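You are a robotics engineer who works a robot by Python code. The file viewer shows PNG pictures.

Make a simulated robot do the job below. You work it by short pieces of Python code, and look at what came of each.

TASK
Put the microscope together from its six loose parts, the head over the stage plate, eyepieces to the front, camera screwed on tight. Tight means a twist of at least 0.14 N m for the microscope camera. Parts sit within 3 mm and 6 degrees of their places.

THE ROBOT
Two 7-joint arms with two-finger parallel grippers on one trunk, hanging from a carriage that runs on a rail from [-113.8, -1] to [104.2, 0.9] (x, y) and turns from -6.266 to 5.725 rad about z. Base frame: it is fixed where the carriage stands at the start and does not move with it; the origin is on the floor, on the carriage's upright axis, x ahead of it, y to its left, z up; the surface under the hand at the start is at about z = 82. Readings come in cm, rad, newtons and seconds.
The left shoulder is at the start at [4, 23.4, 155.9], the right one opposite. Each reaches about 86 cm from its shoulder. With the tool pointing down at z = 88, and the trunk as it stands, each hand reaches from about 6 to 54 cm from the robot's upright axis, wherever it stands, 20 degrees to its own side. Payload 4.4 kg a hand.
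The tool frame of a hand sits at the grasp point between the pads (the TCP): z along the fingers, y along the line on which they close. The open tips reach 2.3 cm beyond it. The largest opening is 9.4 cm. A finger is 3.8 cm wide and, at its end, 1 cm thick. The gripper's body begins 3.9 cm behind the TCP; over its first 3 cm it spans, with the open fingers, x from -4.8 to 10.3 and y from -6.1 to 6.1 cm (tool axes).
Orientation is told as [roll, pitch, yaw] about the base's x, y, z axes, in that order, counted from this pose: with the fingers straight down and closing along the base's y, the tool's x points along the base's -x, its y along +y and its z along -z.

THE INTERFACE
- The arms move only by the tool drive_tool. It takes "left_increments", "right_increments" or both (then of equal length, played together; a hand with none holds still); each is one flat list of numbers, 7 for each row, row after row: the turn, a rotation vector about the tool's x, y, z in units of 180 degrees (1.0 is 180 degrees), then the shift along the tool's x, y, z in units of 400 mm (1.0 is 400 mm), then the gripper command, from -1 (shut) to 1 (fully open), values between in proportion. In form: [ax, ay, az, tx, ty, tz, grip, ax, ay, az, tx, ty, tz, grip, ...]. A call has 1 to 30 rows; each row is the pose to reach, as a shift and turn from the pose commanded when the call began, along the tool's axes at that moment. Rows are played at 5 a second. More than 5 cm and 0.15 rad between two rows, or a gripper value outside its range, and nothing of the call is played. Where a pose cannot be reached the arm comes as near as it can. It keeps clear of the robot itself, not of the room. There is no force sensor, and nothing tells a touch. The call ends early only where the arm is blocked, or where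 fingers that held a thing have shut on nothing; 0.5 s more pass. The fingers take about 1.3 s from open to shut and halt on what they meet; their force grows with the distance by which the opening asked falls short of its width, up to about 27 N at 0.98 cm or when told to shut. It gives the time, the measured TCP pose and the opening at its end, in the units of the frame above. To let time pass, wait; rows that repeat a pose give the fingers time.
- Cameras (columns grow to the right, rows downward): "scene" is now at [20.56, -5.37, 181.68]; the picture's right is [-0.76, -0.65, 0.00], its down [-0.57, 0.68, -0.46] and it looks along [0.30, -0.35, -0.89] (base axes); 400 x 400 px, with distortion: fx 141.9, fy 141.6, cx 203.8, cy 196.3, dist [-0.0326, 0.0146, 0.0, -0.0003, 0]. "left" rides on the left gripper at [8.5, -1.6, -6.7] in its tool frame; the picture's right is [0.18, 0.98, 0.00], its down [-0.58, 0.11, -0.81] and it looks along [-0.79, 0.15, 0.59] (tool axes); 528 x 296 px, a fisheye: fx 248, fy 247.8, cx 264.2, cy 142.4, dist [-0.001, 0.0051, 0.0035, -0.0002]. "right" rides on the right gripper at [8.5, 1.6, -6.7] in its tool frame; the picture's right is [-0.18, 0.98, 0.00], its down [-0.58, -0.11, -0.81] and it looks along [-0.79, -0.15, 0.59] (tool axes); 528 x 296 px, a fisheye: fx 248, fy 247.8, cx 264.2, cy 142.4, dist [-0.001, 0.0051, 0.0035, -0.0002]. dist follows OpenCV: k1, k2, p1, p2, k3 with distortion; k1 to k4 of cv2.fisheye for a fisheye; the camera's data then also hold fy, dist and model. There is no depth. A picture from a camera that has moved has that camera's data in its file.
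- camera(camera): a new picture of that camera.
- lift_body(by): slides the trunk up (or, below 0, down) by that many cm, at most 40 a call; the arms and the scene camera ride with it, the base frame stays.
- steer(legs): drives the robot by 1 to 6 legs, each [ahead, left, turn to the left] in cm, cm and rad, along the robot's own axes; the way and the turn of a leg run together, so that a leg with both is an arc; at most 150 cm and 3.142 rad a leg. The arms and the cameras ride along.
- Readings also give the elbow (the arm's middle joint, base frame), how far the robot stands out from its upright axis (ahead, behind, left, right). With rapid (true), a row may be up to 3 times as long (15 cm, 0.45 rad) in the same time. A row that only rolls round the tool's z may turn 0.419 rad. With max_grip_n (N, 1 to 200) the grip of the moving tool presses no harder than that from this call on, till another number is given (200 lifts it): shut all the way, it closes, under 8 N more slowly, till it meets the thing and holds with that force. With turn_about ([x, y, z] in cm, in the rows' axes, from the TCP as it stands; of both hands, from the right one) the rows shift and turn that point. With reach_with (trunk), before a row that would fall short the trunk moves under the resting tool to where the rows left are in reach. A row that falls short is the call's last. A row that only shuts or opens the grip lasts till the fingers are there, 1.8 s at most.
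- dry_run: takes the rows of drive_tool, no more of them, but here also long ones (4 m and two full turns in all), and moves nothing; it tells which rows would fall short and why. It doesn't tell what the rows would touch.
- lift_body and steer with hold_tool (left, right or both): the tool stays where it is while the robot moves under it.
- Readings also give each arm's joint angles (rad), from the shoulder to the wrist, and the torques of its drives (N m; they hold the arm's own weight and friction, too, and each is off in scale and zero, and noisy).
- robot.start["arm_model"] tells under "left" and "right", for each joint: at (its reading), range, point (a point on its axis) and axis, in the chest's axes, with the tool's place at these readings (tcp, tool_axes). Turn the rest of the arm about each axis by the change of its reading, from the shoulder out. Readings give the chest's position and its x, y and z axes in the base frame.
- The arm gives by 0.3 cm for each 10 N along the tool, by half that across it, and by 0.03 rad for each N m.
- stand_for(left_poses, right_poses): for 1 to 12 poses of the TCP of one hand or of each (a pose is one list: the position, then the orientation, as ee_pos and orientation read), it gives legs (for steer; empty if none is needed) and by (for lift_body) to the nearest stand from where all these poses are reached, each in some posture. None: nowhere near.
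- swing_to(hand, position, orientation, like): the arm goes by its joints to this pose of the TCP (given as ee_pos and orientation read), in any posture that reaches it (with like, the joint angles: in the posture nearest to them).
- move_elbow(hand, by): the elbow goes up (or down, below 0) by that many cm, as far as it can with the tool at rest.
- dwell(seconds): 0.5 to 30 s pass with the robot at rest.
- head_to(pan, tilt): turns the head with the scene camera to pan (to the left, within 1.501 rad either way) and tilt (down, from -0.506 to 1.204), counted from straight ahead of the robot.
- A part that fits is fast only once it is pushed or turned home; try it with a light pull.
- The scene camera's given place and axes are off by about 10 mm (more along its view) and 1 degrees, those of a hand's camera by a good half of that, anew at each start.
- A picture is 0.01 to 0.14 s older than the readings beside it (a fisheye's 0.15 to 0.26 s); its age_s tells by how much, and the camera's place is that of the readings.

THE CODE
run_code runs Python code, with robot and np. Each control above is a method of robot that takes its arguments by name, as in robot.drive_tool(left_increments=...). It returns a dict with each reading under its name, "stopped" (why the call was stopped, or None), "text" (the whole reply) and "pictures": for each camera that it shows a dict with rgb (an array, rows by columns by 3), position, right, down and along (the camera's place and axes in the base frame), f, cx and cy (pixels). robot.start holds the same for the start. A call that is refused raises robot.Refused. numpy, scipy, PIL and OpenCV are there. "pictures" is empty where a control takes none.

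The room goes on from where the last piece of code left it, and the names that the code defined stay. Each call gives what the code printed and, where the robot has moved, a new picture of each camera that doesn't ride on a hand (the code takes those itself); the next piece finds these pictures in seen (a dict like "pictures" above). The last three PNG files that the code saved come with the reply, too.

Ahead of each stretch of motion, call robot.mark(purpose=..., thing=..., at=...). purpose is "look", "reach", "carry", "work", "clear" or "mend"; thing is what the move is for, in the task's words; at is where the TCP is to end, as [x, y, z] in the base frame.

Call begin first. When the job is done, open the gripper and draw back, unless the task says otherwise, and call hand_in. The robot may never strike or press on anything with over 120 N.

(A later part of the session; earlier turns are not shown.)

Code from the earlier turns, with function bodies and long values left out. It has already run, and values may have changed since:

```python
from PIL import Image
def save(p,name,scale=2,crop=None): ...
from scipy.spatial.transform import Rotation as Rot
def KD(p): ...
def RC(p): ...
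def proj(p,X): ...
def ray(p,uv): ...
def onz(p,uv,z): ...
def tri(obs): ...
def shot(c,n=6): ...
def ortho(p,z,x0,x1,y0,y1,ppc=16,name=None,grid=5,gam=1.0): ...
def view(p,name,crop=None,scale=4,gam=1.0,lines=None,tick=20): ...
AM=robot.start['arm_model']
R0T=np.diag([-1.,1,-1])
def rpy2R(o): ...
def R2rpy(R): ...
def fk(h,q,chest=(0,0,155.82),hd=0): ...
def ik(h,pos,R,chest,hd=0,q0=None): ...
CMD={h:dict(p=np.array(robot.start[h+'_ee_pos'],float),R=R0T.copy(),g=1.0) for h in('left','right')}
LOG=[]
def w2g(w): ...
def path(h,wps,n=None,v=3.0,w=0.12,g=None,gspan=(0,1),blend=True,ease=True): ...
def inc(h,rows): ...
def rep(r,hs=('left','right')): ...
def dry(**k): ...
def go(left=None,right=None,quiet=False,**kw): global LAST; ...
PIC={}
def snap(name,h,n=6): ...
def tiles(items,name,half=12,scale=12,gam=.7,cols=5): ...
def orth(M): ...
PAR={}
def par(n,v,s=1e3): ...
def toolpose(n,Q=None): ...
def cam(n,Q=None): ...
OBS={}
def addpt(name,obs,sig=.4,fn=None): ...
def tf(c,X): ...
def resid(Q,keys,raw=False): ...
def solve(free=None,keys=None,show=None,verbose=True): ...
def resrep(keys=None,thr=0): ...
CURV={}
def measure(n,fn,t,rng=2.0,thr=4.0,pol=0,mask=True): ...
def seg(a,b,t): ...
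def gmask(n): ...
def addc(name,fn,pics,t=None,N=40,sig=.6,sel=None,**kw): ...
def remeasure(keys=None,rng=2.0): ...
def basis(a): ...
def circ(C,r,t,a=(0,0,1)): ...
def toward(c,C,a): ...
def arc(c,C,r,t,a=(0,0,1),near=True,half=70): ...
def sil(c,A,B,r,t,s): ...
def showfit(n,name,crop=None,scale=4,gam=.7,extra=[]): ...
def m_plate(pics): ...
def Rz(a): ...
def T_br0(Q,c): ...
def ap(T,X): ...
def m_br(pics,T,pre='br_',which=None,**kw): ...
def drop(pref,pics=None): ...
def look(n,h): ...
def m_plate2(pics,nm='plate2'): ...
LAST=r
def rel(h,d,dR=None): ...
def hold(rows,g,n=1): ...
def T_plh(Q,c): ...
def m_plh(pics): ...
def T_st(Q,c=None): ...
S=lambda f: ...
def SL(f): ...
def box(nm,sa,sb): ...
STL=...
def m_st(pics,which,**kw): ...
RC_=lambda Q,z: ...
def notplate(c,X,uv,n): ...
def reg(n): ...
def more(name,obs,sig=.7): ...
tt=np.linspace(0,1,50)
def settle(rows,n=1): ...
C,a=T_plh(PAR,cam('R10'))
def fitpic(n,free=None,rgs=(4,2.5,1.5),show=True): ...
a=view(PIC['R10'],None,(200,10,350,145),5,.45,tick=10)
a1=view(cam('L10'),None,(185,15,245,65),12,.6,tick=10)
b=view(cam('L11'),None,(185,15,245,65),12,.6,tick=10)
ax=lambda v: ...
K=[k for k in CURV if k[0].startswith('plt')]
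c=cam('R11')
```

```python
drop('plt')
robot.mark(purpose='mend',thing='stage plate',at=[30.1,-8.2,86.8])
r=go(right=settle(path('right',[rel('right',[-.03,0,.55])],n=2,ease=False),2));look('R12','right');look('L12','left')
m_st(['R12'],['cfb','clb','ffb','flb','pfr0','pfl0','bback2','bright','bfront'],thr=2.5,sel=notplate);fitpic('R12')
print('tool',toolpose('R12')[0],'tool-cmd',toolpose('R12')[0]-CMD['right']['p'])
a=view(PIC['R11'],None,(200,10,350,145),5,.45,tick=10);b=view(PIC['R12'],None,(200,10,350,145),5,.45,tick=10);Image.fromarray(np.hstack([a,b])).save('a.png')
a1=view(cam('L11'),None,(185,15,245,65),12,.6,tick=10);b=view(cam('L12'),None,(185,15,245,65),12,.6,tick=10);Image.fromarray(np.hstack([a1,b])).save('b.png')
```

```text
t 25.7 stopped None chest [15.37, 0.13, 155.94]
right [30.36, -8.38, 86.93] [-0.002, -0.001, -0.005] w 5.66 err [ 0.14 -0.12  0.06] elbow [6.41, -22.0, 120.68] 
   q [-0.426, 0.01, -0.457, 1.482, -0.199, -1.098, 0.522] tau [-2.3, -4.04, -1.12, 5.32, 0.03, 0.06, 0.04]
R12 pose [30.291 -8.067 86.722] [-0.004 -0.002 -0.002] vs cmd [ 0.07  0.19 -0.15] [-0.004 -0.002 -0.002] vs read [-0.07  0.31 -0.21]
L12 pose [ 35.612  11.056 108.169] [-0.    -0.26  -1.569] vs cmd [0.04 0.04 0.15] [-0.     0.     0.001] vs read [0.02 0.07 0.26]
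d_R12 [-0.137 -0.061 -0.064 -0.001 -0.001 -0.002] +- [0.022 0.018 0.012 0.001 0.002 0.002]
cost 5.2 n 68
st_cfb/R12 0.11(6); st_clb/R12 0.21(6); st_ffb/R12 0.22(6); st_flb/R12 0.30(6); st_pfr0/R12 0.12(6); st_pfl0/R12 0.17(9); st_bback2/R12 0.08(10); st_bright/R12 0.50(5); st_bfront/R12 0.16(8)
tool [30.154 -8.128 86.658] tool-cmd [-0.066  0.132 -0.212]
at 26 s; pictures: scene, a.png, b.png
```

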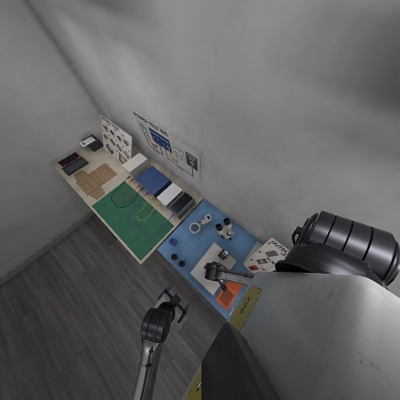

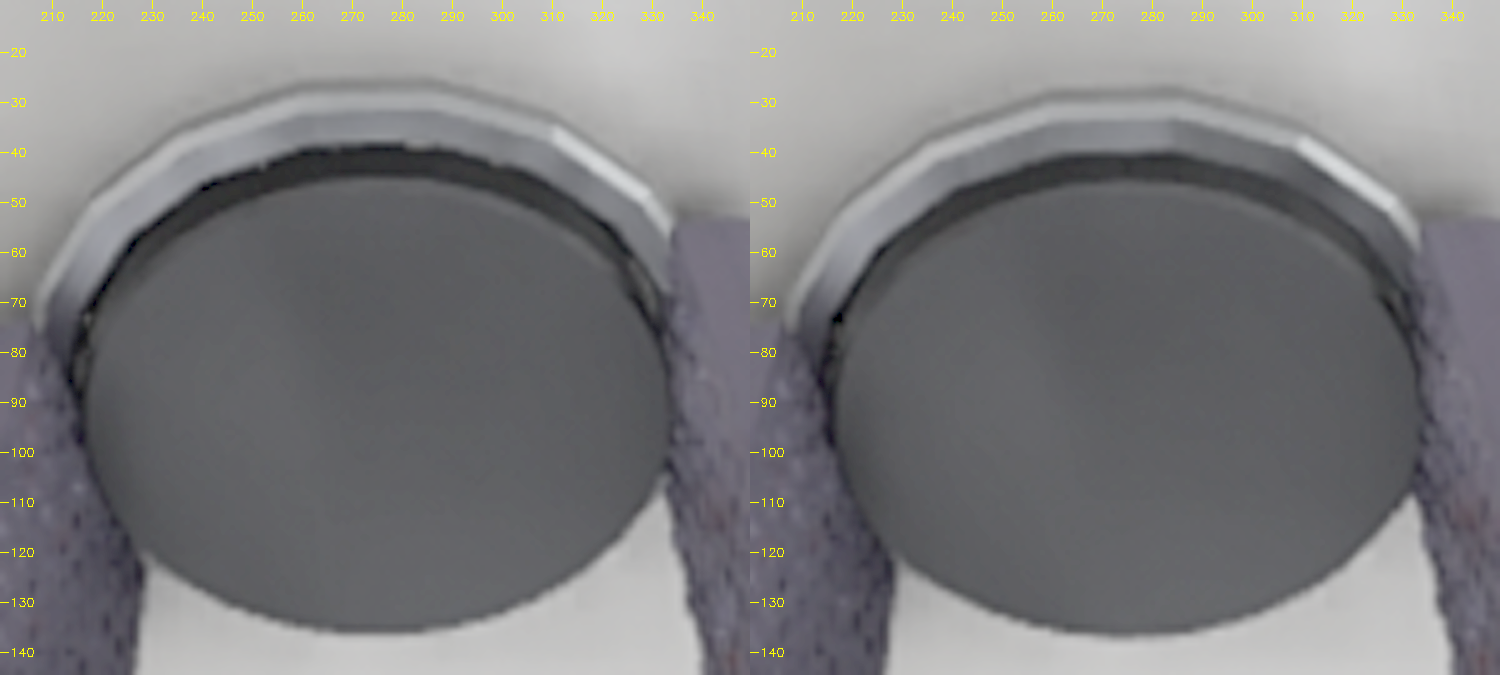

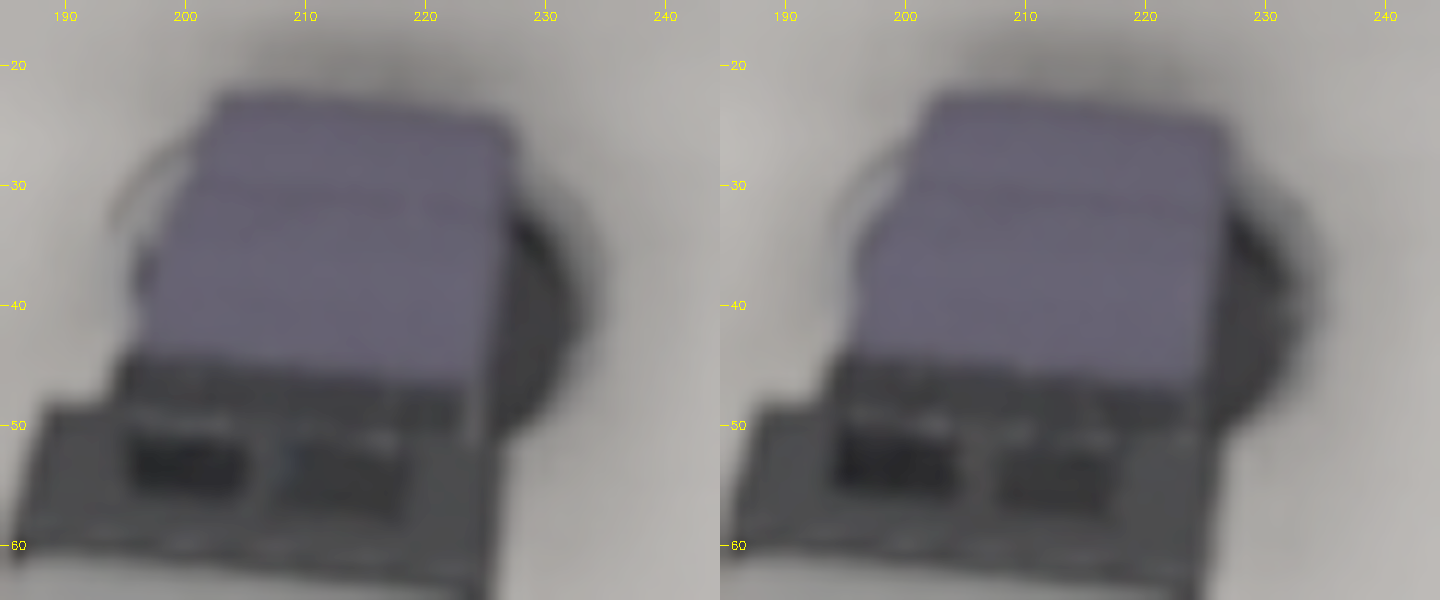

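```python
robot.mark(purpose='carry',thing='stage plate',at=[30.05,-8.2,86.6])
rows=settle(path('right',[rel('right',[-.13,-.07,0])],n=1,ease=False),1)
rows+= [(rows[-1][0]+[0,0,-.22],rows[-1][1],-1.)]*2
r=go(right=rows);look('R13','right')
robot.mark(purpose='clear',thing='stage plate',at=[30.05,-8.2,89])
c=CMD['right'];g=w2g(6.8)
rows=[(c['p']+[0,0,.1],c['R'],-1.),(c['p']+[0,0,.1],c['R'],g)]+[(c['p']+[0,0,z],c['R'],g) for z in(.6,1.6,2.4,2.4)]
a=view(PIC['R12'],None,(200,10,350,145),5,.45,tick=10);b=view(PIC['R13'],None,(200,10,350,145),5,.45,tick=10);Image.fromarray(np.hstack([a,b])).save('a.png')
r=go(right=rows);look('R14','right');look('L14','left')
m_st(['R14'],['cfb','ffb','flb','pfr0','pfl0','bback2','bright','bfront'],thr=2.5);fitpic('R14')
view(PIC['R14'],'b.png',(200,0,350,135),7,.6,tick=10);view(cam('L14'),'c.png',(185,15,245,65),12,.6,tick=10)
```

```text
t 26.6 stopped None chest [15.41, 0.13, 155.95]
right [30.27, -8.34, 86.71] [-0.002, -0.006, -0.004] w 5.66 err [ 0.18 -0.01  0.06] elbow [6.41, -22.0, 120.68] 
   q [-0.428, 0.012, -0.457, 1.478, -0.201, -1.091, 0.522] tau [-3.61, -4.08, -1.17, 4.31, 0.28, -0.27, 0.02]
R13 pose [30.211 -8.164 86.664] [-0.002 -0.007 -0.003] vs cmd [0.12 0.17 0.01] [-0.002 -0.007 -0.003] vs read [-0.06  0.18 -0.05]
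t 28.4 stopped None chest [15.37, 0.14, 155.95]
right [30.06, -8.19, 89.13] [-0.006, 0.003, -0.006] w 6.74 err [-0.03  0.14  0.08] elbow [5.35, -22.69, 121.27] 
   q [-0.463, 0.017, -0.461, 1.581, -0.208, -1.168, 0.513] tau [-1.93, -4.51, -1.16, 5.03, -0.17, 0.09, 0.08]
R14 pose [30.01  -8.152 89.147] [-0.008  0.001 -0.003] vs cmd [-0.08  0.18  0.1 ] [-0.008  0.001 -0.003] vs read [-0.05  0.04  0.02]
L14 pose [ 35.601  11.066 108.138] [-0.    -0.26  -1.569] vs cmd [0.03 0.05 0.12] [-0.     0.     0.001] vs read [0.06 0.06 0.18]
d_R14 [-0.057 -0.055 -0.389  0.    -0.    -0.001] +- [0.026 0.028 0.027 0.002 0.002 0.002]
cost 8.7 n 36
st_flb/R14 0.55(6); st_pfr0/R14 0.08(4); st_pfl0/R14 0.19(9); st_bright/R14 0.25(6); st_bfront/R14 0.19(5)
at 28 s; pictures: scene, a.png, b.png, c.png
```

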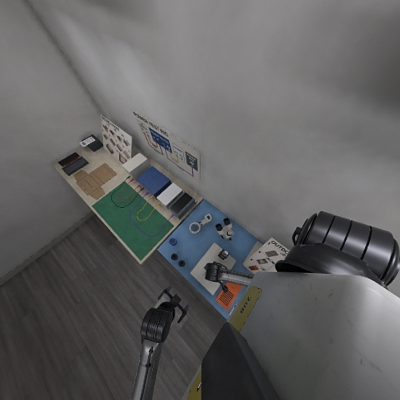

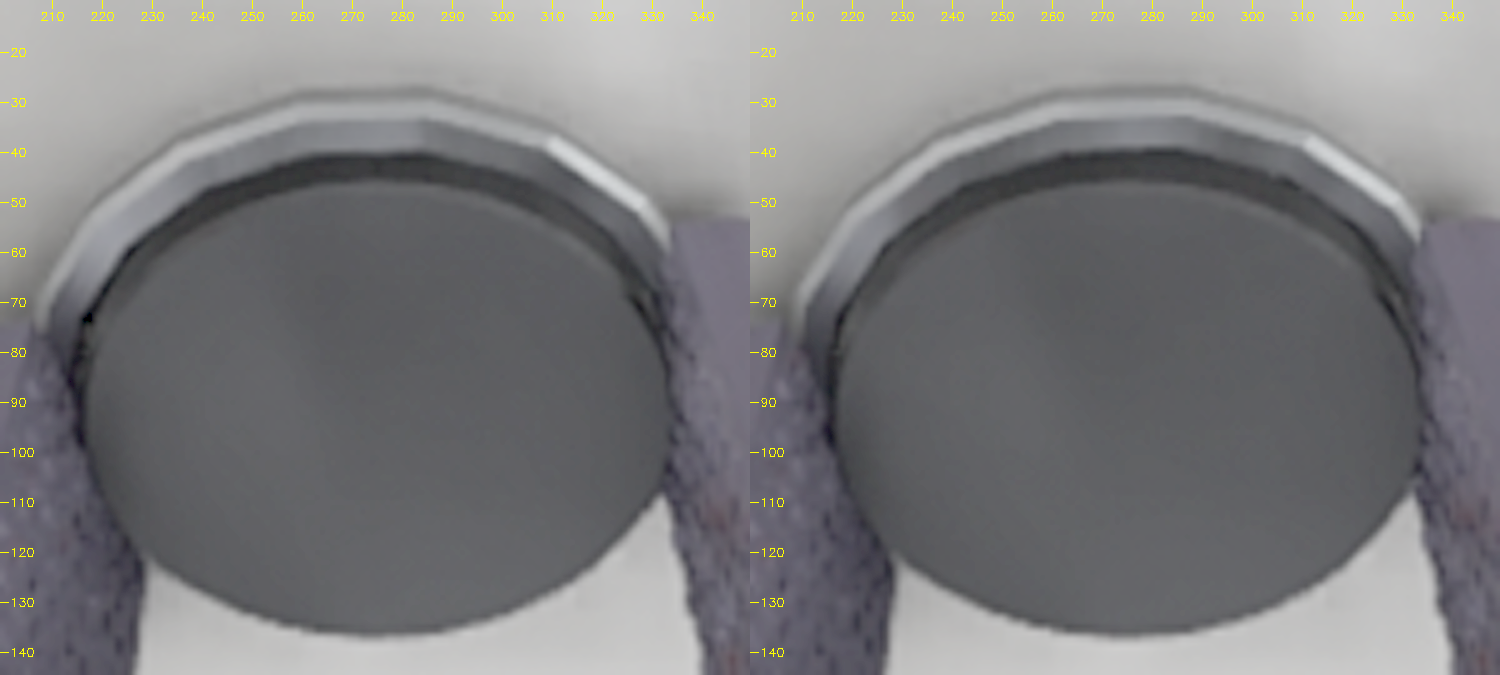

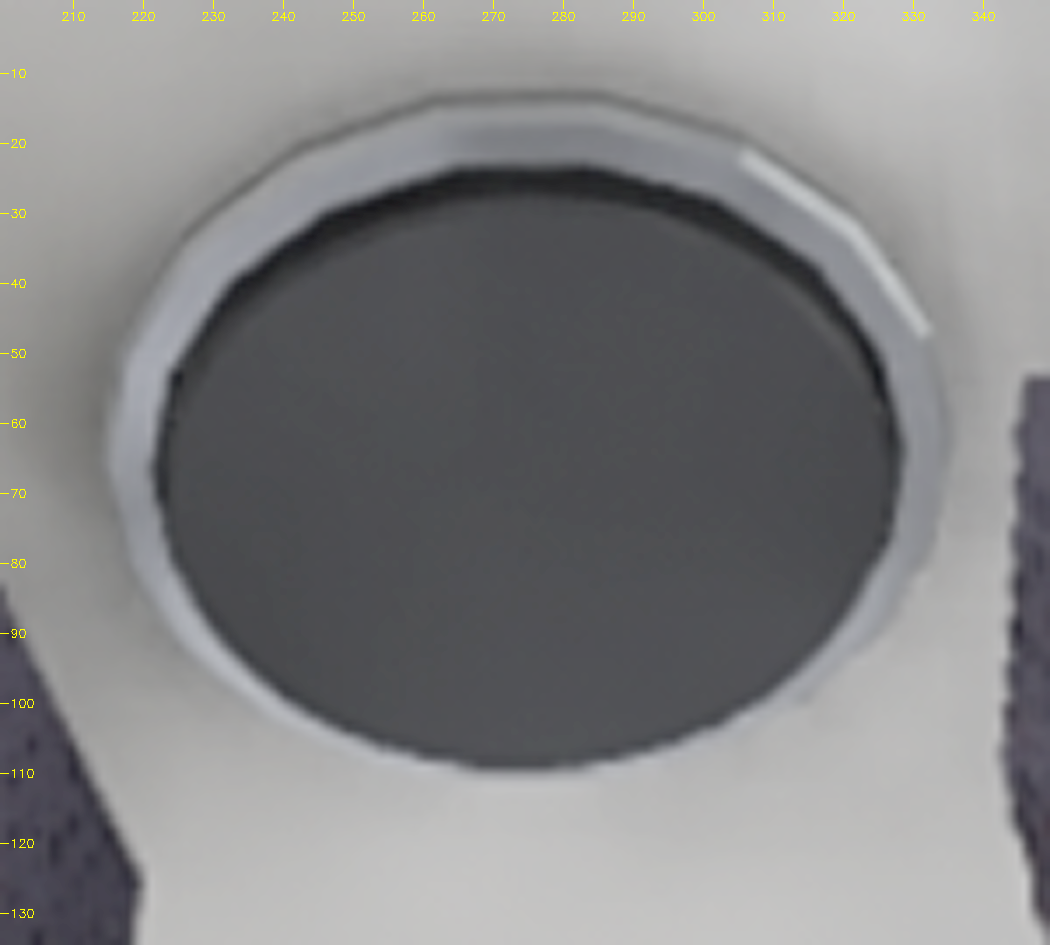

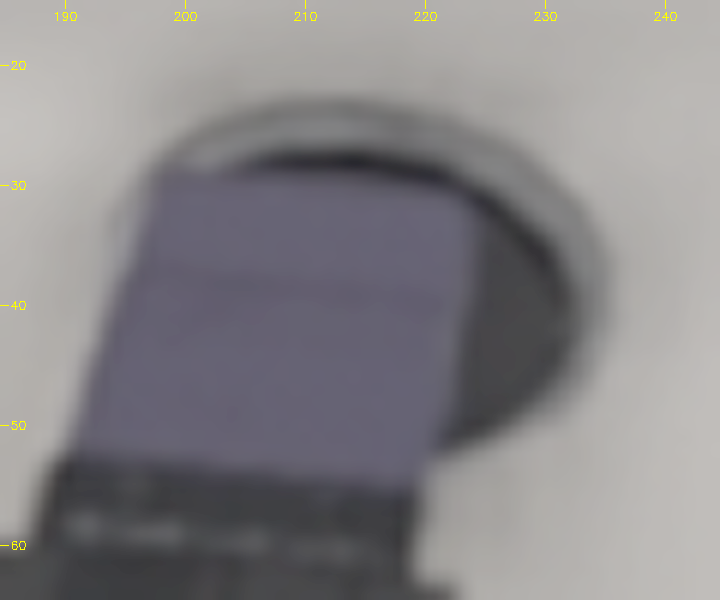

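```python
fitpic('R14',rgs=(2,1.5))
par('plt',[30.35,-8.2,84.4,0,0])
addc('plt_far',lambda Q,c,t:arc(c,Q['plt'][:3],Q['plate'][3],t,ax(Q['plt'][3:]),near=False,half=70),['R14'],N=24)
addc('plt_near',lambda Q,c,t:arc(c,Q['plt'][:3],Q['plate'][3]-.03,t,ax(Q['plt'][3:]),near=True,half=80),['R14'],N=24,thr=2)
K=[k for k in CURV if k[0].startswith('plt')]
for rg in(1.5,1): remeasure(K,rg);solve(['plt'],K)
c=cam('R14');resrep(K)
showfit('R14','a.png',(200,0,350,135),8,.8,extra=[(STL[k](PAR,c,tt),(0,255,255)) for k in('rim_out_nb','rim_out_nt','rim_in_nt','rim_out_top')])
im=PIC['R14']['rgb'].astype(float);d=np.clip((im[...,2]-im[...,0]+8)*12,0,255).astype(np.uint8);p=dict(PIC['R14']);p['rgb']=np.dstack([d]*3);view(p,'b.png',(200,0,350,135),6,1,tick=10)
```

```text
d_R14 [-0.058 -0.043 -0.435  0.002 -0.002 -0.002] +- [0.025 0.024 0.014 0.002 0.002 0.002]
cost 11.1 n 59
st_cfb/R14 0.12(5); st_ffb/R14 0.10(6); st_flb/R14 0.21(6); st_pfr0/R14 0.15(5); st_pfl0/R14 0.30(10); st_bback2/R14 0.06(10); st_bright/R14 0.50(6); st_bfront/R14 0.15(5)
plt [30.22  -8.202 84.581 -0.004  0.009] +- [0.038 0.013 0.055 0.009 0.008]
cost 2.6 n 48
plt [30.186 -8.209 84.623  0.001  0.004] +- [0.04  0.012 0.059 0.01  0.008]
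cost 2.4 n 48
plt_far/R14 0.16(24); plt_near/R14 0.27(19)
at 28 s; pictures: a.png, b.png
```

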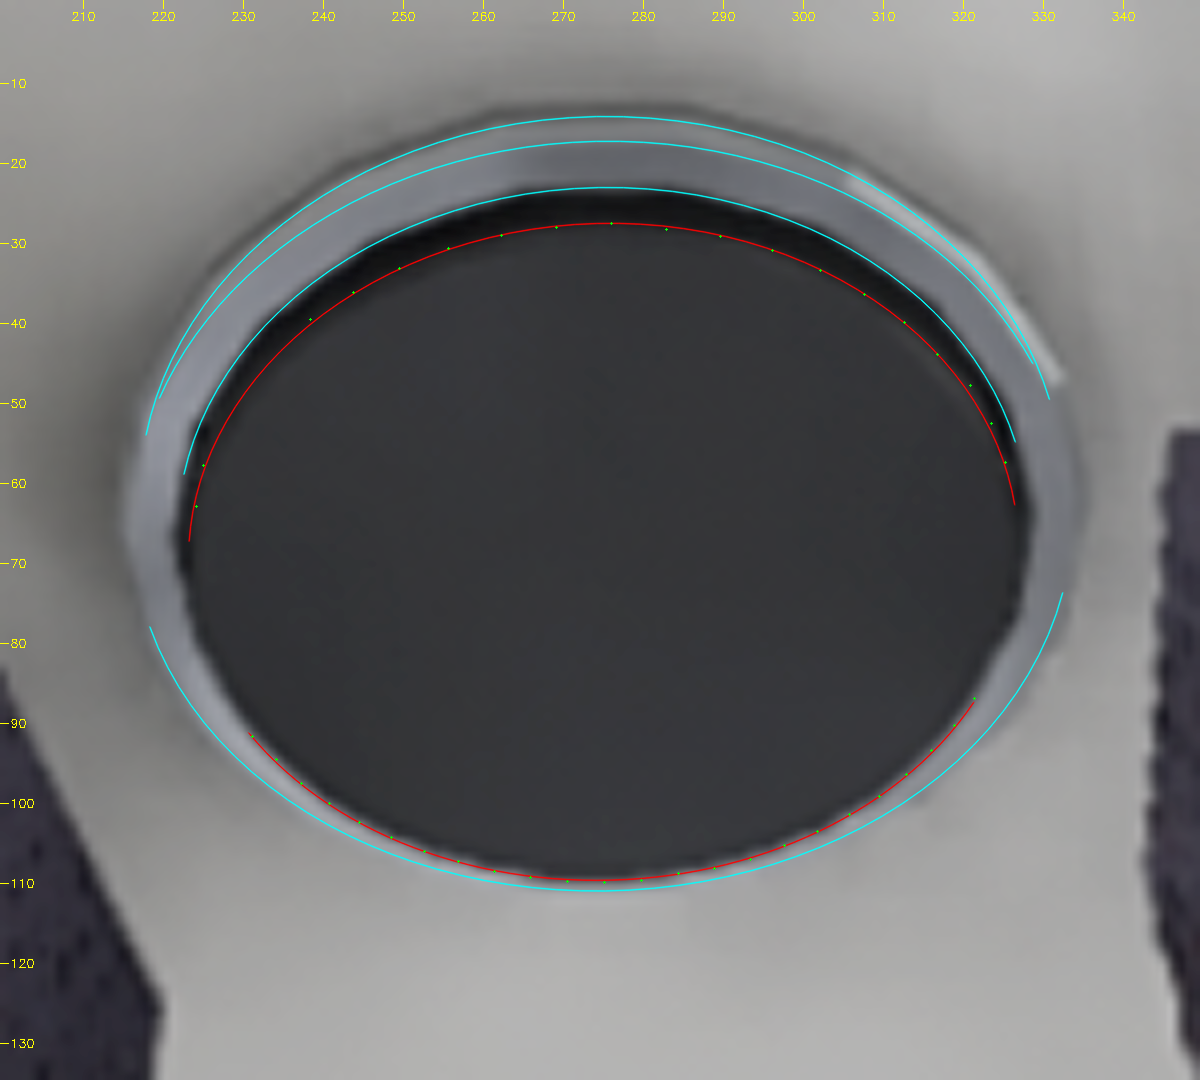

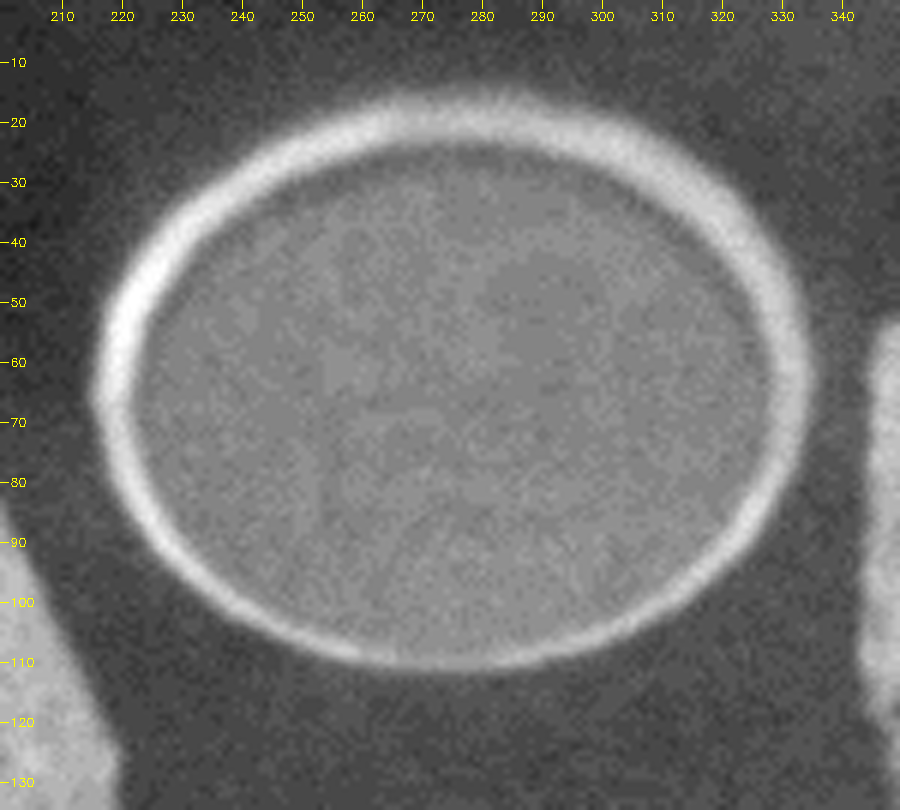

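```python
robot.mark(purpose='work',thing='stage plate',at=[30.3,-8.2,86.8])
g=w2g(2.8);R=CMD['right']['R']
rows=[(np.array([30.1+.05*i,-8.3,z]),R,g) for i,z in enumerate([88.9,88.5,88.1,87.7,87.3,86.9])]+[(np.array([30.35,-8.3,86.45]),R,g)]*2
r=go(right=rows);look('R15','right')
m_st(['R15'],['cfb','clb','ffb','flb','pfr0','pfl0','bback2','bright','bfront'],thr=2.5);fitpic('R15')
print('tool',toolpose('R15')[0],'tool-cmd',toolpose('R15')[0]-CMD['right']['p'])
c=cam('R15');view(c,'a.png',(200,10,350,145),7,.6,lines=[CURV[(k,'R14')]['fn'](PAR,c,tt) for k in('plt_far','plt_near')]+[(STL['rim_in_nt'](PAR,c,tt),(0,255,255))])
```

```text
t 30.3 stopped None chest [15.37, 0.12, 155.93]
right [30.34, -8.22, 87.09] [0.0, -0.001, -0.003] w 2.79 err [-0.01  0.08  0.64] elbow [6.58, -22.69, 120.76] 
   q [-0.424, 0.017, -0.466, 1.492, -0.192, -1.108, 0.527] tau [-1.88, -1.21, 0.67, 1.14, -0.17, 0.45, 0.18]
R15 pose [30.345 -8.056 87.231] [-0.    -0.001 -0.002] vs cmd [-0.    0.24  0.78] [-0.    -0.001 -0.002] vs read [0.01 0.16 0.14]
d_R15 [-0.076  0.115 -0.257  0.    -0.    -0.002] +- [0.023 0.019 0.013 0.001 0.002 0.002]
cost 5.9 n 66
st_cfb/R15 0.10(6); st_clb/R15 0.06(6); st_ffb/R15 0.18(6); st_flb/R15 0.26(6); st_pfr0/R15 0.24(6); st_pfl0/R15 0.18(9); st_bback2/R15 0.07(10); st_bright/R15 0.44(3); st_bfront/R15 0.16(8)
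tool [30.27  -7.941 86.974] tool-cmd [-0.08   0.359  0.524]
at 30 s; pictures: scene, a.png
```

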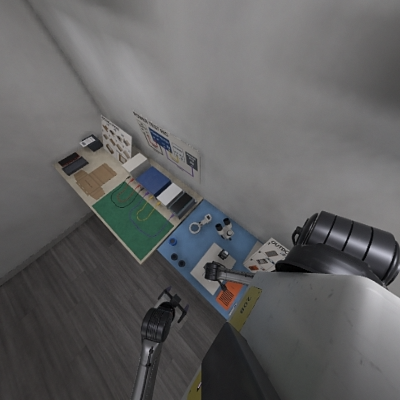

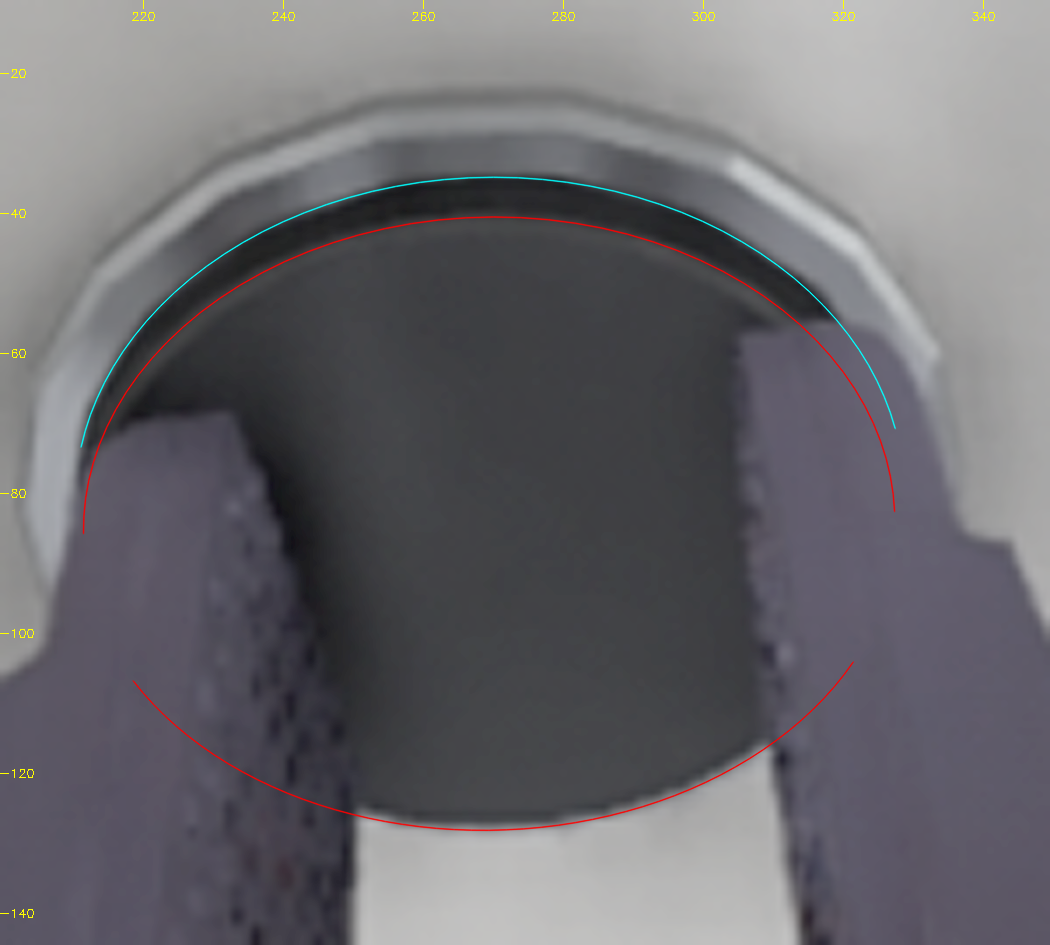

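```python
print('mat back corner',tri([(cam('L0'),(21.5,78)),(cam('R0'),(244.5,110)),(cam('R2'),(122,92))]))
print('purple1',tri([(cam('L0'),(0.5,184)),(cam('S0'),(176.2,164))]),tri([(cam('L0'),(31.5,247)),(cam('S0'),(155.7,142))]))
print('back edge',onz(cam('L1'),[(175,117.7),(187,119),(260,127.3),(285,130)],81.9),onz(cam('R0'),[(220,50),(232,80)],81.9))
def swivel(h,q):
    _,_,P=fk(h,q);s,e,w=P[1],P[3],P[5];a=(w-s)/np.linalg.norm(w-s);d=np.array([0,0,-1.]);d=d-a*(a@d);d/=np.linalg.norm(d);v=e-s;v-=a*(a@v);return np.arctan2(np.cross(d,v)@a,d@v)
for c,r in [(0,robot.start)]+LOG:
    for h in('right',): print(h,r[h+'_ee_pos'],r['chest position'][0],r[h+'_orientation'][2],r[h+'_elbow'],round(swivel(h,r[h+'_joint angles']),2),round(swivel('left',r['left_joint angles']),2),r['stands out'])
print(PAR['br'],PAR['st'])
```

```text
mat back corner (array([ 66.094, -43.949,  81.333]), [array([-0.3, -0. ]), array([-0.1, -0.2]), array([0.5, 0.2])])
purple1 (array([ 76.249, -43.897, 102.521]), [array([-0.5, -0.5]), array([-0.2, -0. ])]) (array([ 93.739, -43.711, 111.936]), [array([-0.2, -0.1]), array([-0.1, -0. ])])
back edge [[ 19.478 -43.764  81.9  ]
 [ 23.067 -43.783  81.9  ]
 [ 44.4   -43.818  81.9  ]
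 [ 51.879 -43.592  81.9  ]] [[ 51.079 -44.185  81.9  ]
 [ 57.64  -44.036  81.9  ]]
right [39.57, -34.11, 109.31] -0.06 0.001 [7.05, -37.11, 121.1] -0.49 0.12 [49.6, 9.4, 29.9, 43.7]
right [40.79, -14.07, 106.06] -0.06 0.001 [10.23, -24.92, 118.91] -0.13 0.68 [45.9, 9.4, 46.2, 31.4]
right [51.03, -9.57, 86.59] 11.78 0.0 [25.18, -20.28, 119.33] -0.04 0.61 [44.5, 9.4, 49.3, 29.4]
right [55.97, -11.51, 85.1] 11.79 0.282 [32.24, -19.96, 122.43] -0.18 0.61 [49.6, 9.4, 49.3, 29.5]
right [55.47, -13.19, 86.72] 11.78 0.747 [30.32, -23.19, 121.37] -0.33 0.61 [49.1, 9.4, 49.3, 30.9]
right [59.15, -13.4, 84.7] 15.37 0.746 [35.74, -22.19, 121.95] -0.33 0.56 [49.2, 9.4, 50.1, 30.2]
right [31.36, -8.13, 95.3] 15.37 -0.006 [4.07, -23.07, 121.67] 0.5 0.56 [26.7, 19.1, 50.1, 30.2]
right [30.21, -8.27, 87.76] 15.38 -0.006 [5.96, -22.41, 120.7] 0.55 0.56 [26.7, 17.6, 50.1, 30.1]
right [30.34, -8.43, 86.85] 15.34 -0.002 [6.72, -21.94, 120.39] 0.54 0.56 [26.7, 17.0, 50.1, 30.0]
right [30.18, -8.29, 86.72] 15.38 -0.006 [6.72, -21.94, 120.39] 0.55 0.56 [26.7, 17.0, 50.1, 30.1]
right [30.36, -8.38, 86.93] 15.37 -0.005 [6.41, -22.0, 120.68] 0.55 0.56 [26.7, 17.1, 50.1, 30.0]
right [30.27, -8.34, 86.71] 15.41 -0.004 [6.41, -22.0, 120.68] 0.56 0.56 [26.7, 17.1, 50.1, 30.0]
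right [30.06, -8.19, 89.13] 15.37 -0.006 [5.35, -22.69, 121.27] 0.57 0.56 [26.7, 18.3, 50.1, 30.1]
right [30.34, -8.22, 87.09] 15.37 -0.003 [6.58, -22.69, 120.76] 0.54 0.56 [26.7, 17.1, 50.1, 30.1]
[ 52.682 -32.926  -0.267] [ 30.423 -19.815  83.727   0.005]
at 30 s; pictures: none, as the robot has not moved
```

```python
def Jac(h,q,ch):
    p,R,_=fk(h,q,ch);J=np.zeros((6,7))
    for i in range(7):
        d=q.copy();d[i]+=1e-5;p2,R2,_=fk(h,d,ch);J[:,i]=np.r_[(p2-p)/100,Rot.from_matrix(R2@R.T).as_rotvec()]/1e-5
    return p,R,J
def simik(h,rows,q=None,ch=None,W=np.ones(7)):
    q=np.array(LAST[h+'_joint angles'] if q is None else q,float);ch=LAST['chest position'] if ch is None else ch;out=[];lo,hi=np.array(AM[h]['range']).T
    for p,R,g in rows:
        for it in range(3):
            p0,R0_,J=Jac(h,q,ch);e=np.r_[(p-p0)/100,Rot.from_matrix(R@R0_.T).as_rotvec()];w=W.copy()
            for k in range(2):
                dq=w*(np.linalg.pinv(J*w)@e);bad=(q+dq<lo+.02)|(q+dq>hi-.02)
                if not bad.any(): break
                w=w*np.where(bad,.01,1)
            q=q+dq
        out.append(q.copy())
    return np.array(out),np.array([fk(h,a,ch)[2][3] for a in out])
def lin(a,b,n=20):
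    from scipy.spatial.transform import Slerp
    sl=Slerp([0,1],Rot.from_matrix([a['R'],b['R']]));return [(a['p']*(1-t)+b['p']*t,sl([t]).as_matrix()[0],0) for t in np.linspace(0,1,n)[1:]]
for i,j in[(2,4),(5,6),(6,7)]:
    qs,el=simik('right',lin(LOG[i-1][0]['right'],LOG[j-1][0]['right']),LOG[i-1][1]['right_joint angles'],LOG[j-1][1]['chest position']);print(qs[-1],el[-1],'\n',LOG[j-1][1]['right_joint angles'],LOG[j-1][1]['right_elbow'])
for h in('left','right'):
    qs,el=simik(h,lin(dict(p=np.array(robot.start[h+'_ee_pos']),R=R0T),LOG[0][0][h]),robot.start[h+'_joint angles'],robot.start['chest position']);print(qs[-1],el[-1],'\n',LOG[0][1][h+'_joint angles'],LOG[0][1][h+'_elbow'])
Tb=T_br0(PAR,None);Gb=ap(Tb,[0,.3,4.3]);yb=PAR['br'][2]-np.pi/2;print(Gb,yb)
rows=path('right',[([32,-8.6,93],[0,0,-.1]),([48,-17,99],[0,0,-1.2]),([53.5,-29,95],[0,0,yb])],g=w2g(6.8),gspan=(.2,.7))
qs,el=simik('right',rows);print(len(rows),qs[-1],el[::3].round(0).tolist());dry(right=rows)
```

```text
[ 0.338  0.04  -0.567  0.782  0.242 -1.064 -0.337] [ 30.684 -23.179 121.37 ] 
 [0.328, 0.038, -0.55, 0.794, 0.223, -1.07, -0.339] [30.32, -23.19, 121.37]
[-0.492  0.03  -0.474  1.809 -0.197 -1.357  0.479] [  4.131 -23.012 121.608] 
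 [-0.496, 0.031, -0.473, 1.808, -0.202, -1.351, 0.485] [4.07, -23.07, 121.67]
[-0.435  0.018 -0.464  1.517 -0.194 -1.124  0.517] [  6.141 -22.586 120.794] 
 [-0.44, 0.016, -0.461, 1.522, -0.201, -1.122, 0.52] [5.96, -22.41, 120.7]
[ 0.192  0.457 -0.761  1.892  0.642 -1.505 -0.743] [ 12.748  38.125 122.337] 
 [0.192, 0.466, -0.768, 1.894, 0.646, -1.496, -0.738] [12.81, 38.4, 122.72]
[ 0.094  0.071 -0.34   1.705  0.099 -1.769  0.353] [ 10.367 -24.949 118.836] 
 [0.091, 0.075, -0.34, 1.709, 0.103, -1.77, 0.354] [10.23, -24.92, 118.91]
[ 52.762 -32.637  86.196] -1.8379073474500345
23 [ 0.042 -0.181  0.408  1.454 -0.185 -1.423  1.459] [[7.0, -23.0, 121.0], [6.0, -23.0, 121.0], [6.0, -21.0, 121.0], [9.0, -18.0, 120.0], [13.0, -16.0, 120.0], [17.0, -15.0, 119.0], [21.0, -17.0, 119.0], [24.0, -18.0, 119.0]]
every row is in reach
at 30 s; pictures: scene
```

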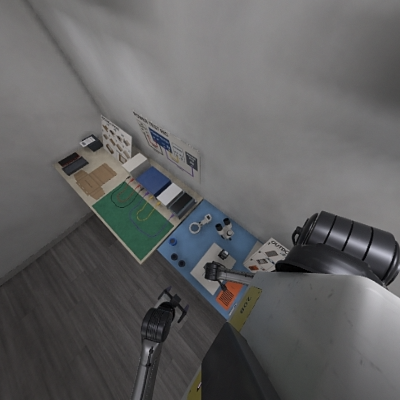

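```python
def boxpts(T,lo,hi,d=.7):
    g=np.meshgrid(*[np.linspace(a,b,max(2,int((b-a)/d)+1)) for a,b in zip(lo,hi)]);return ap(T,np.stack([a.ravel() for a in g],1))
def cylpts(A,B,r):
    A=np.array(A,float);B=np.array(B,float);return np.vstack([circ(A+(B-A)*s,r*k,np.arange(14)/14,B-A) for s in np.linspace(0,1,max(2,int(np.linalg.norm(B-A)/.8))) for k in(1,.4)])
I0=(np.zeros(3),np.eye(3))
OB={'post':np.vstack([boxpts(T_st(PAR),[-1.3,-.9,0],[1.3,.9,18.1]),boxpts(T_st(PAR),[-2.2,-1.7,9.6],[2.2,1.7,11])]),
'head':np.vstack([cylpts([40,-29.4,92],[43.1,-30,96.2],1.9),cylpts([38.7,-35.4,92],[41.8,-36.1,96.2],1.9),cylpts([35.1,-31.15,92],[35.1,-31.15,95.7],1.4),cylpts([36.5,-31.5,82],[36.5,-31.5,92.5],4.5)]),
'e1':cylpts([46.25,.15,82],[46.25,.15,87.9],1.9),'e2':cylpts([52.4,.47,82],[52.4,.47,87.9],1.9),'cam':cylpts([59.85,-5.3,82],[59.85,-5.3,87.4],2.2),
'wall':boxpts(I0,[-10,-44,82],[70,-43.9,135],1.5),'chart':np.array([[x,-23-21*s,82+22*s] for x in np.arange(-10,20,1.4) for s in np.linspace(0,1,20)])}
def dbox(X,lo,hi): return np.linalg.norm(np.maximum(np.maximum(np.array(lo)-X,X-np.array(hi)),0),axis=1).min()
def dseg(X,a,b):
    t=np.clip((X-a)@(b-a)/((b-a)@(b-a)),0,1);return np.linalg.norm(X-a-t[:,None]*(b-a),axis=1).min()
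def handboxes(h,w):
    s=1 if h=='right' else -1
    return {'f+':([-1.9,w/2,-3.9],[1.9,w/2+1.5,2.35]),'f-':([-1.9,-w/2-1.5,-3.9],[1.9,-w/2,2.35]),'body':([-3,-6.1,-10],[3,6.1,-3.9]),'box':([-4.8,-3,-11],[-3,3,-6]),'cam':([6.5,1.6*s-2.2,-10],[10.8,1.6*s+2.2,-4.8]),'stalk':([3,s-1.5,-12],[9,s+1.5,-7.5]),'wrist':([-4.3,-4.3,-21],[4.3,4.3,-10])}
def clear(h,rows,w=None,skip=(),held=None,lim=4):
    qs,el=simik(h,rows);res={};o='left' if h=='right' else 'right'
    ob={k:v for k,v in OB.items() if k not in skip};To=(CMD[o]['p'],CMD[o]['R'])
    ob['other']=np.vstack([boxpts(To,*b,1.5) for b in handboxes(o,LAST[o+'_width']).values()]+[cylpts(ap(To,[0,0,-16.2]),LAST[o+'_elbow'],4.5)])
    from scipy.spatial import cKDTree
    for i,(p,R,g) in enumerate(rows):
        for k,X in ob.items():
            Xl=(X-p)@R;ds={n:dbox(Xl,*b) for n,b in handboxes(h,(g+1)*4.7 if w is None else w).items()}
            ds['fore']=dseg(X,p-16.2*R[:,2],el[i])-4.5;ds['elbow']=np.linalg.norm(X-el[i],axis=1).min()-7
            if held is not None: ds['held']=cKDTree(held).query(Xl)[0].min()
            for n,d in ds.items():
                if d<res.get((k,n),(lim,))[0]: res[(k,n)]=(round(float(d),1),i)
    lo,hi=np.array(AM[h]['range']).T
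    print(len(rows),'rows; near:',res,'\n q end',qs[-1].round(2),'margin',np.minimum(qs-lo,hi-qs).min(0).round(2),'elbow',el[-1].round(0))
    return min([v[0] for v in res.values()]+[lim])
rows=settle(path('right',[([32,-8.4,92],[0,0,-.1]),([49,-17,96],[0,0,-1.3]),(Gb+[.1,0,5],[0,0,yb])],g=w2g(6.8),gspan=(.2,.7)))
if clear('right',rows)>.8 and 'every row' in dry(right=rows)['text']:
    robot.mark(purpose='reach',thing='head bracket',at=Gb.tolist())
    r=go(right=rows);look('R16','right');look('L16','left')
    m_br(['R16'],T_br0,which=['so','si'],thr=2.5);fitpic('R16');showfit('R16','r.png',None,3,.9);view(PIC['L16'],'l.png',(150,0,420,180),4,.8)
```

```text
25 rows; near: {('post', 'body'): (3.1, 6), ('head', 'body'): (1.5, 19), ('head', 'f-'): (2.1, 18)} 
 q end [ 0.06 -0.1   0.44  1.29 -0.12 -1.31  1.44] margin [0.7  0.16 2.1  0.82 2.64 0.57 1.57] elbow [ 25. -21. 119.]
every row is in reach
t 35.5 stopped None chest [15.38, 0.14, 155.99]
right [52.65, -32.61, 91.3] [0.0, -0.002, -1.845] w 6.83 err [-0.21  0.03  0.1 ] elbow [24.03, -21.78, 118.64] 
   q [0.045, -0.073, 0.396, 1.306, -0.089, -1.318, 1.473] tau [8.77, 1.38, -0.14, 5.44, 0.0, 0.17, 0.03]
R16 pose [ 52.783 -32.638  91.212] [ 0.    -0.003 -1.843] vs cmd [-0.08 -0.    0.02] [-0.003  0.001 -0.005] vs read [ 0.13 -0.03 -0.09]
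L16 pose [ 35.611  11.067 108.137] [-0.    -0.26  -1.569] vs cmd [0.04 0.05 0.12] [-0.     0.     0.001] vs read [-0.01  0.2   0.14]
d_R16 [ 0.187  0.048 -0.069  0.    -0.     0.   ] +- [0.022 0.034 0.049 0.002 0.002 0.002]
cost 4.3 n 36
br_so1/R16 0.31(6); br_so2/R16 0.14(3); br_so3/R16 0.17(6); br_si0/R16 0.23(4); br_si1/R16 0.53(4); br_si2/R16 0.10(3); br_si3/R16 0.32(4)
at 36 s; pictures: scene, r.png, l.png
```

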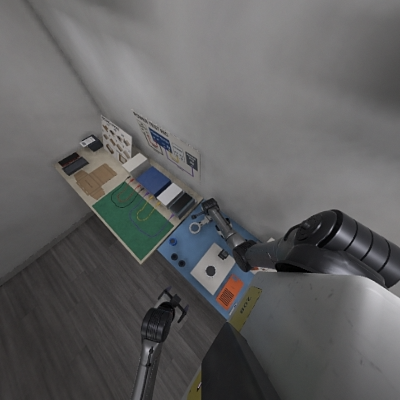

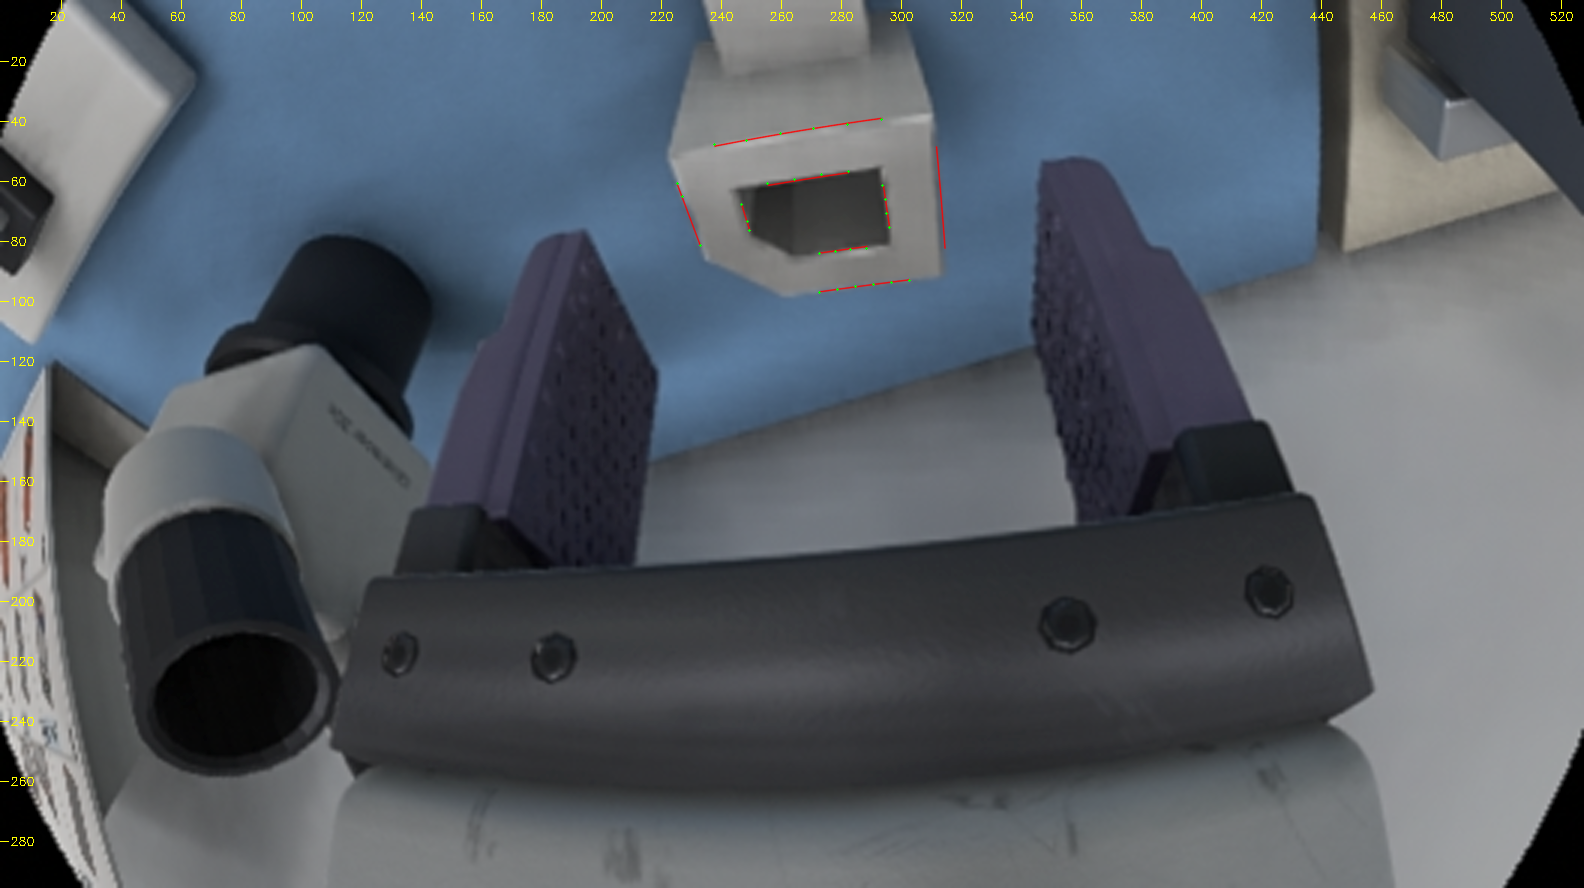

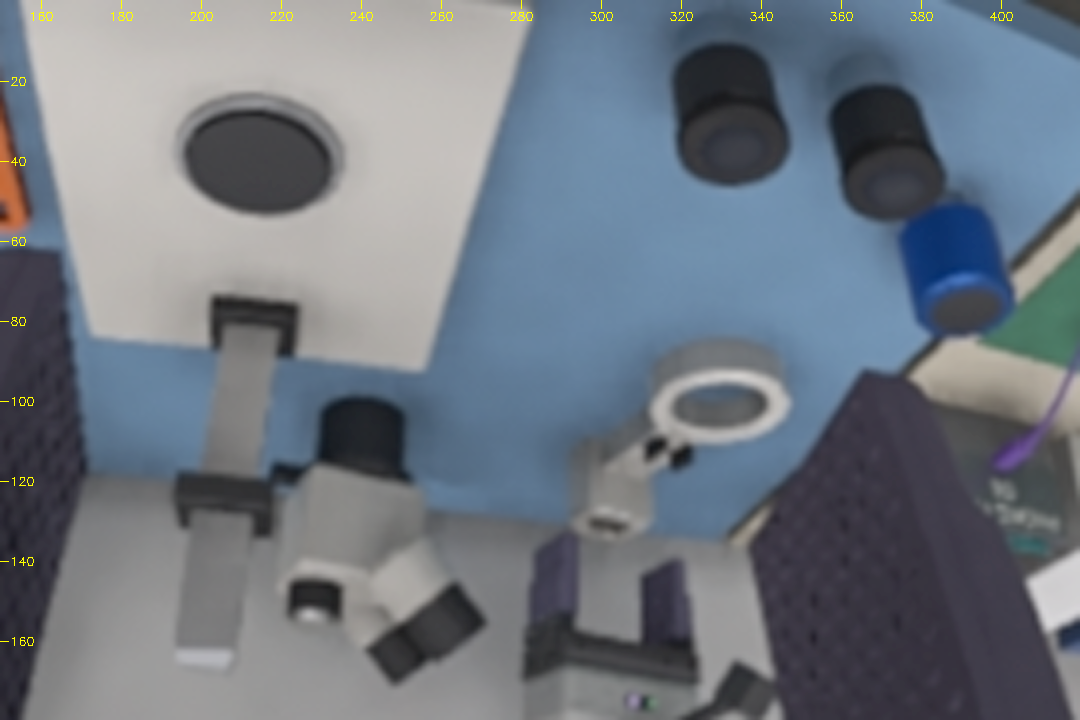

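```python
pos,R=toolpose('R16');d=Gb-pos;print(d)
rows=settle(path('right',[rel('right',d,[0,0,.003])],v=1.8,g=w2g(5.9),gspan=(.3,1)))
if clear('right',rows)>.8:
    r=go(right=rows);look('R17','right')
    m_br(['R17'],T_br0,which=['so1','so2','si','bar'],thr=2.5);fitpic('R17');showfit('R17','r.png',None,3,.9);print(toolpose('R17')[0]-Gb,R2rpy(toolpose('R17')[1]),yb)
```

```text
[-0.208 -0.046 -4.947]
6 rows; near: {('head', 'f-'): (3.7, 0), ('head', 'body'): (2.3, 4)} 
 q end [ 0.1  -0.04  0.4   1.05 -0.08 -1.13  1.48] margin [1.21 0.33 2.17 1.02 2.78 0.71 1.52] elbow [ 26. -23. 119.]
t 37.1 stopped None chest [15.37, 0.13, 155.99]
right [52.45, -32.81, 86.31] [-0.002, -0.002, -1.843] w 5.94 err [-0.2  -0.13  0.06] elbow [25.75, -22.87, 118.93] 
   q [0.098, -0.044, 0.407, 1.07, -0.089, -1.145, 1.48] tau [9.74, 1.55, 0.2, 5.08, 0.03, 0.14, 0.02]
R17 pose [ 52.508 -32.757  86.29 ] [-0.002 -0.003 -1.841] vs cmd [-0.15 -0.07  0.04] [-0.003  0.003 -0.006] vs read [ 0.06  0.05 -0.02]
d_R17 [ 0.128  0.115 -0.132 -0.     0.     0.   ] +- [0.019 0.036 0.033 0.002 0.002 0.002]
cost 3.0 n 33
br_so1/R17 0.20(6); br_si1/R17 0.20(4); br_si2/R17 0.22(2); br_si3/R17 0.17(4); br_bar1/R17 0.29(5); br_bar-1/R17 0.12(6)
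[-0.126 -0.006 -0.039] [-0.002 -0.004 -1.84 ] -1.8379073474500345
at 37 s; pictures: scene, r.png
```

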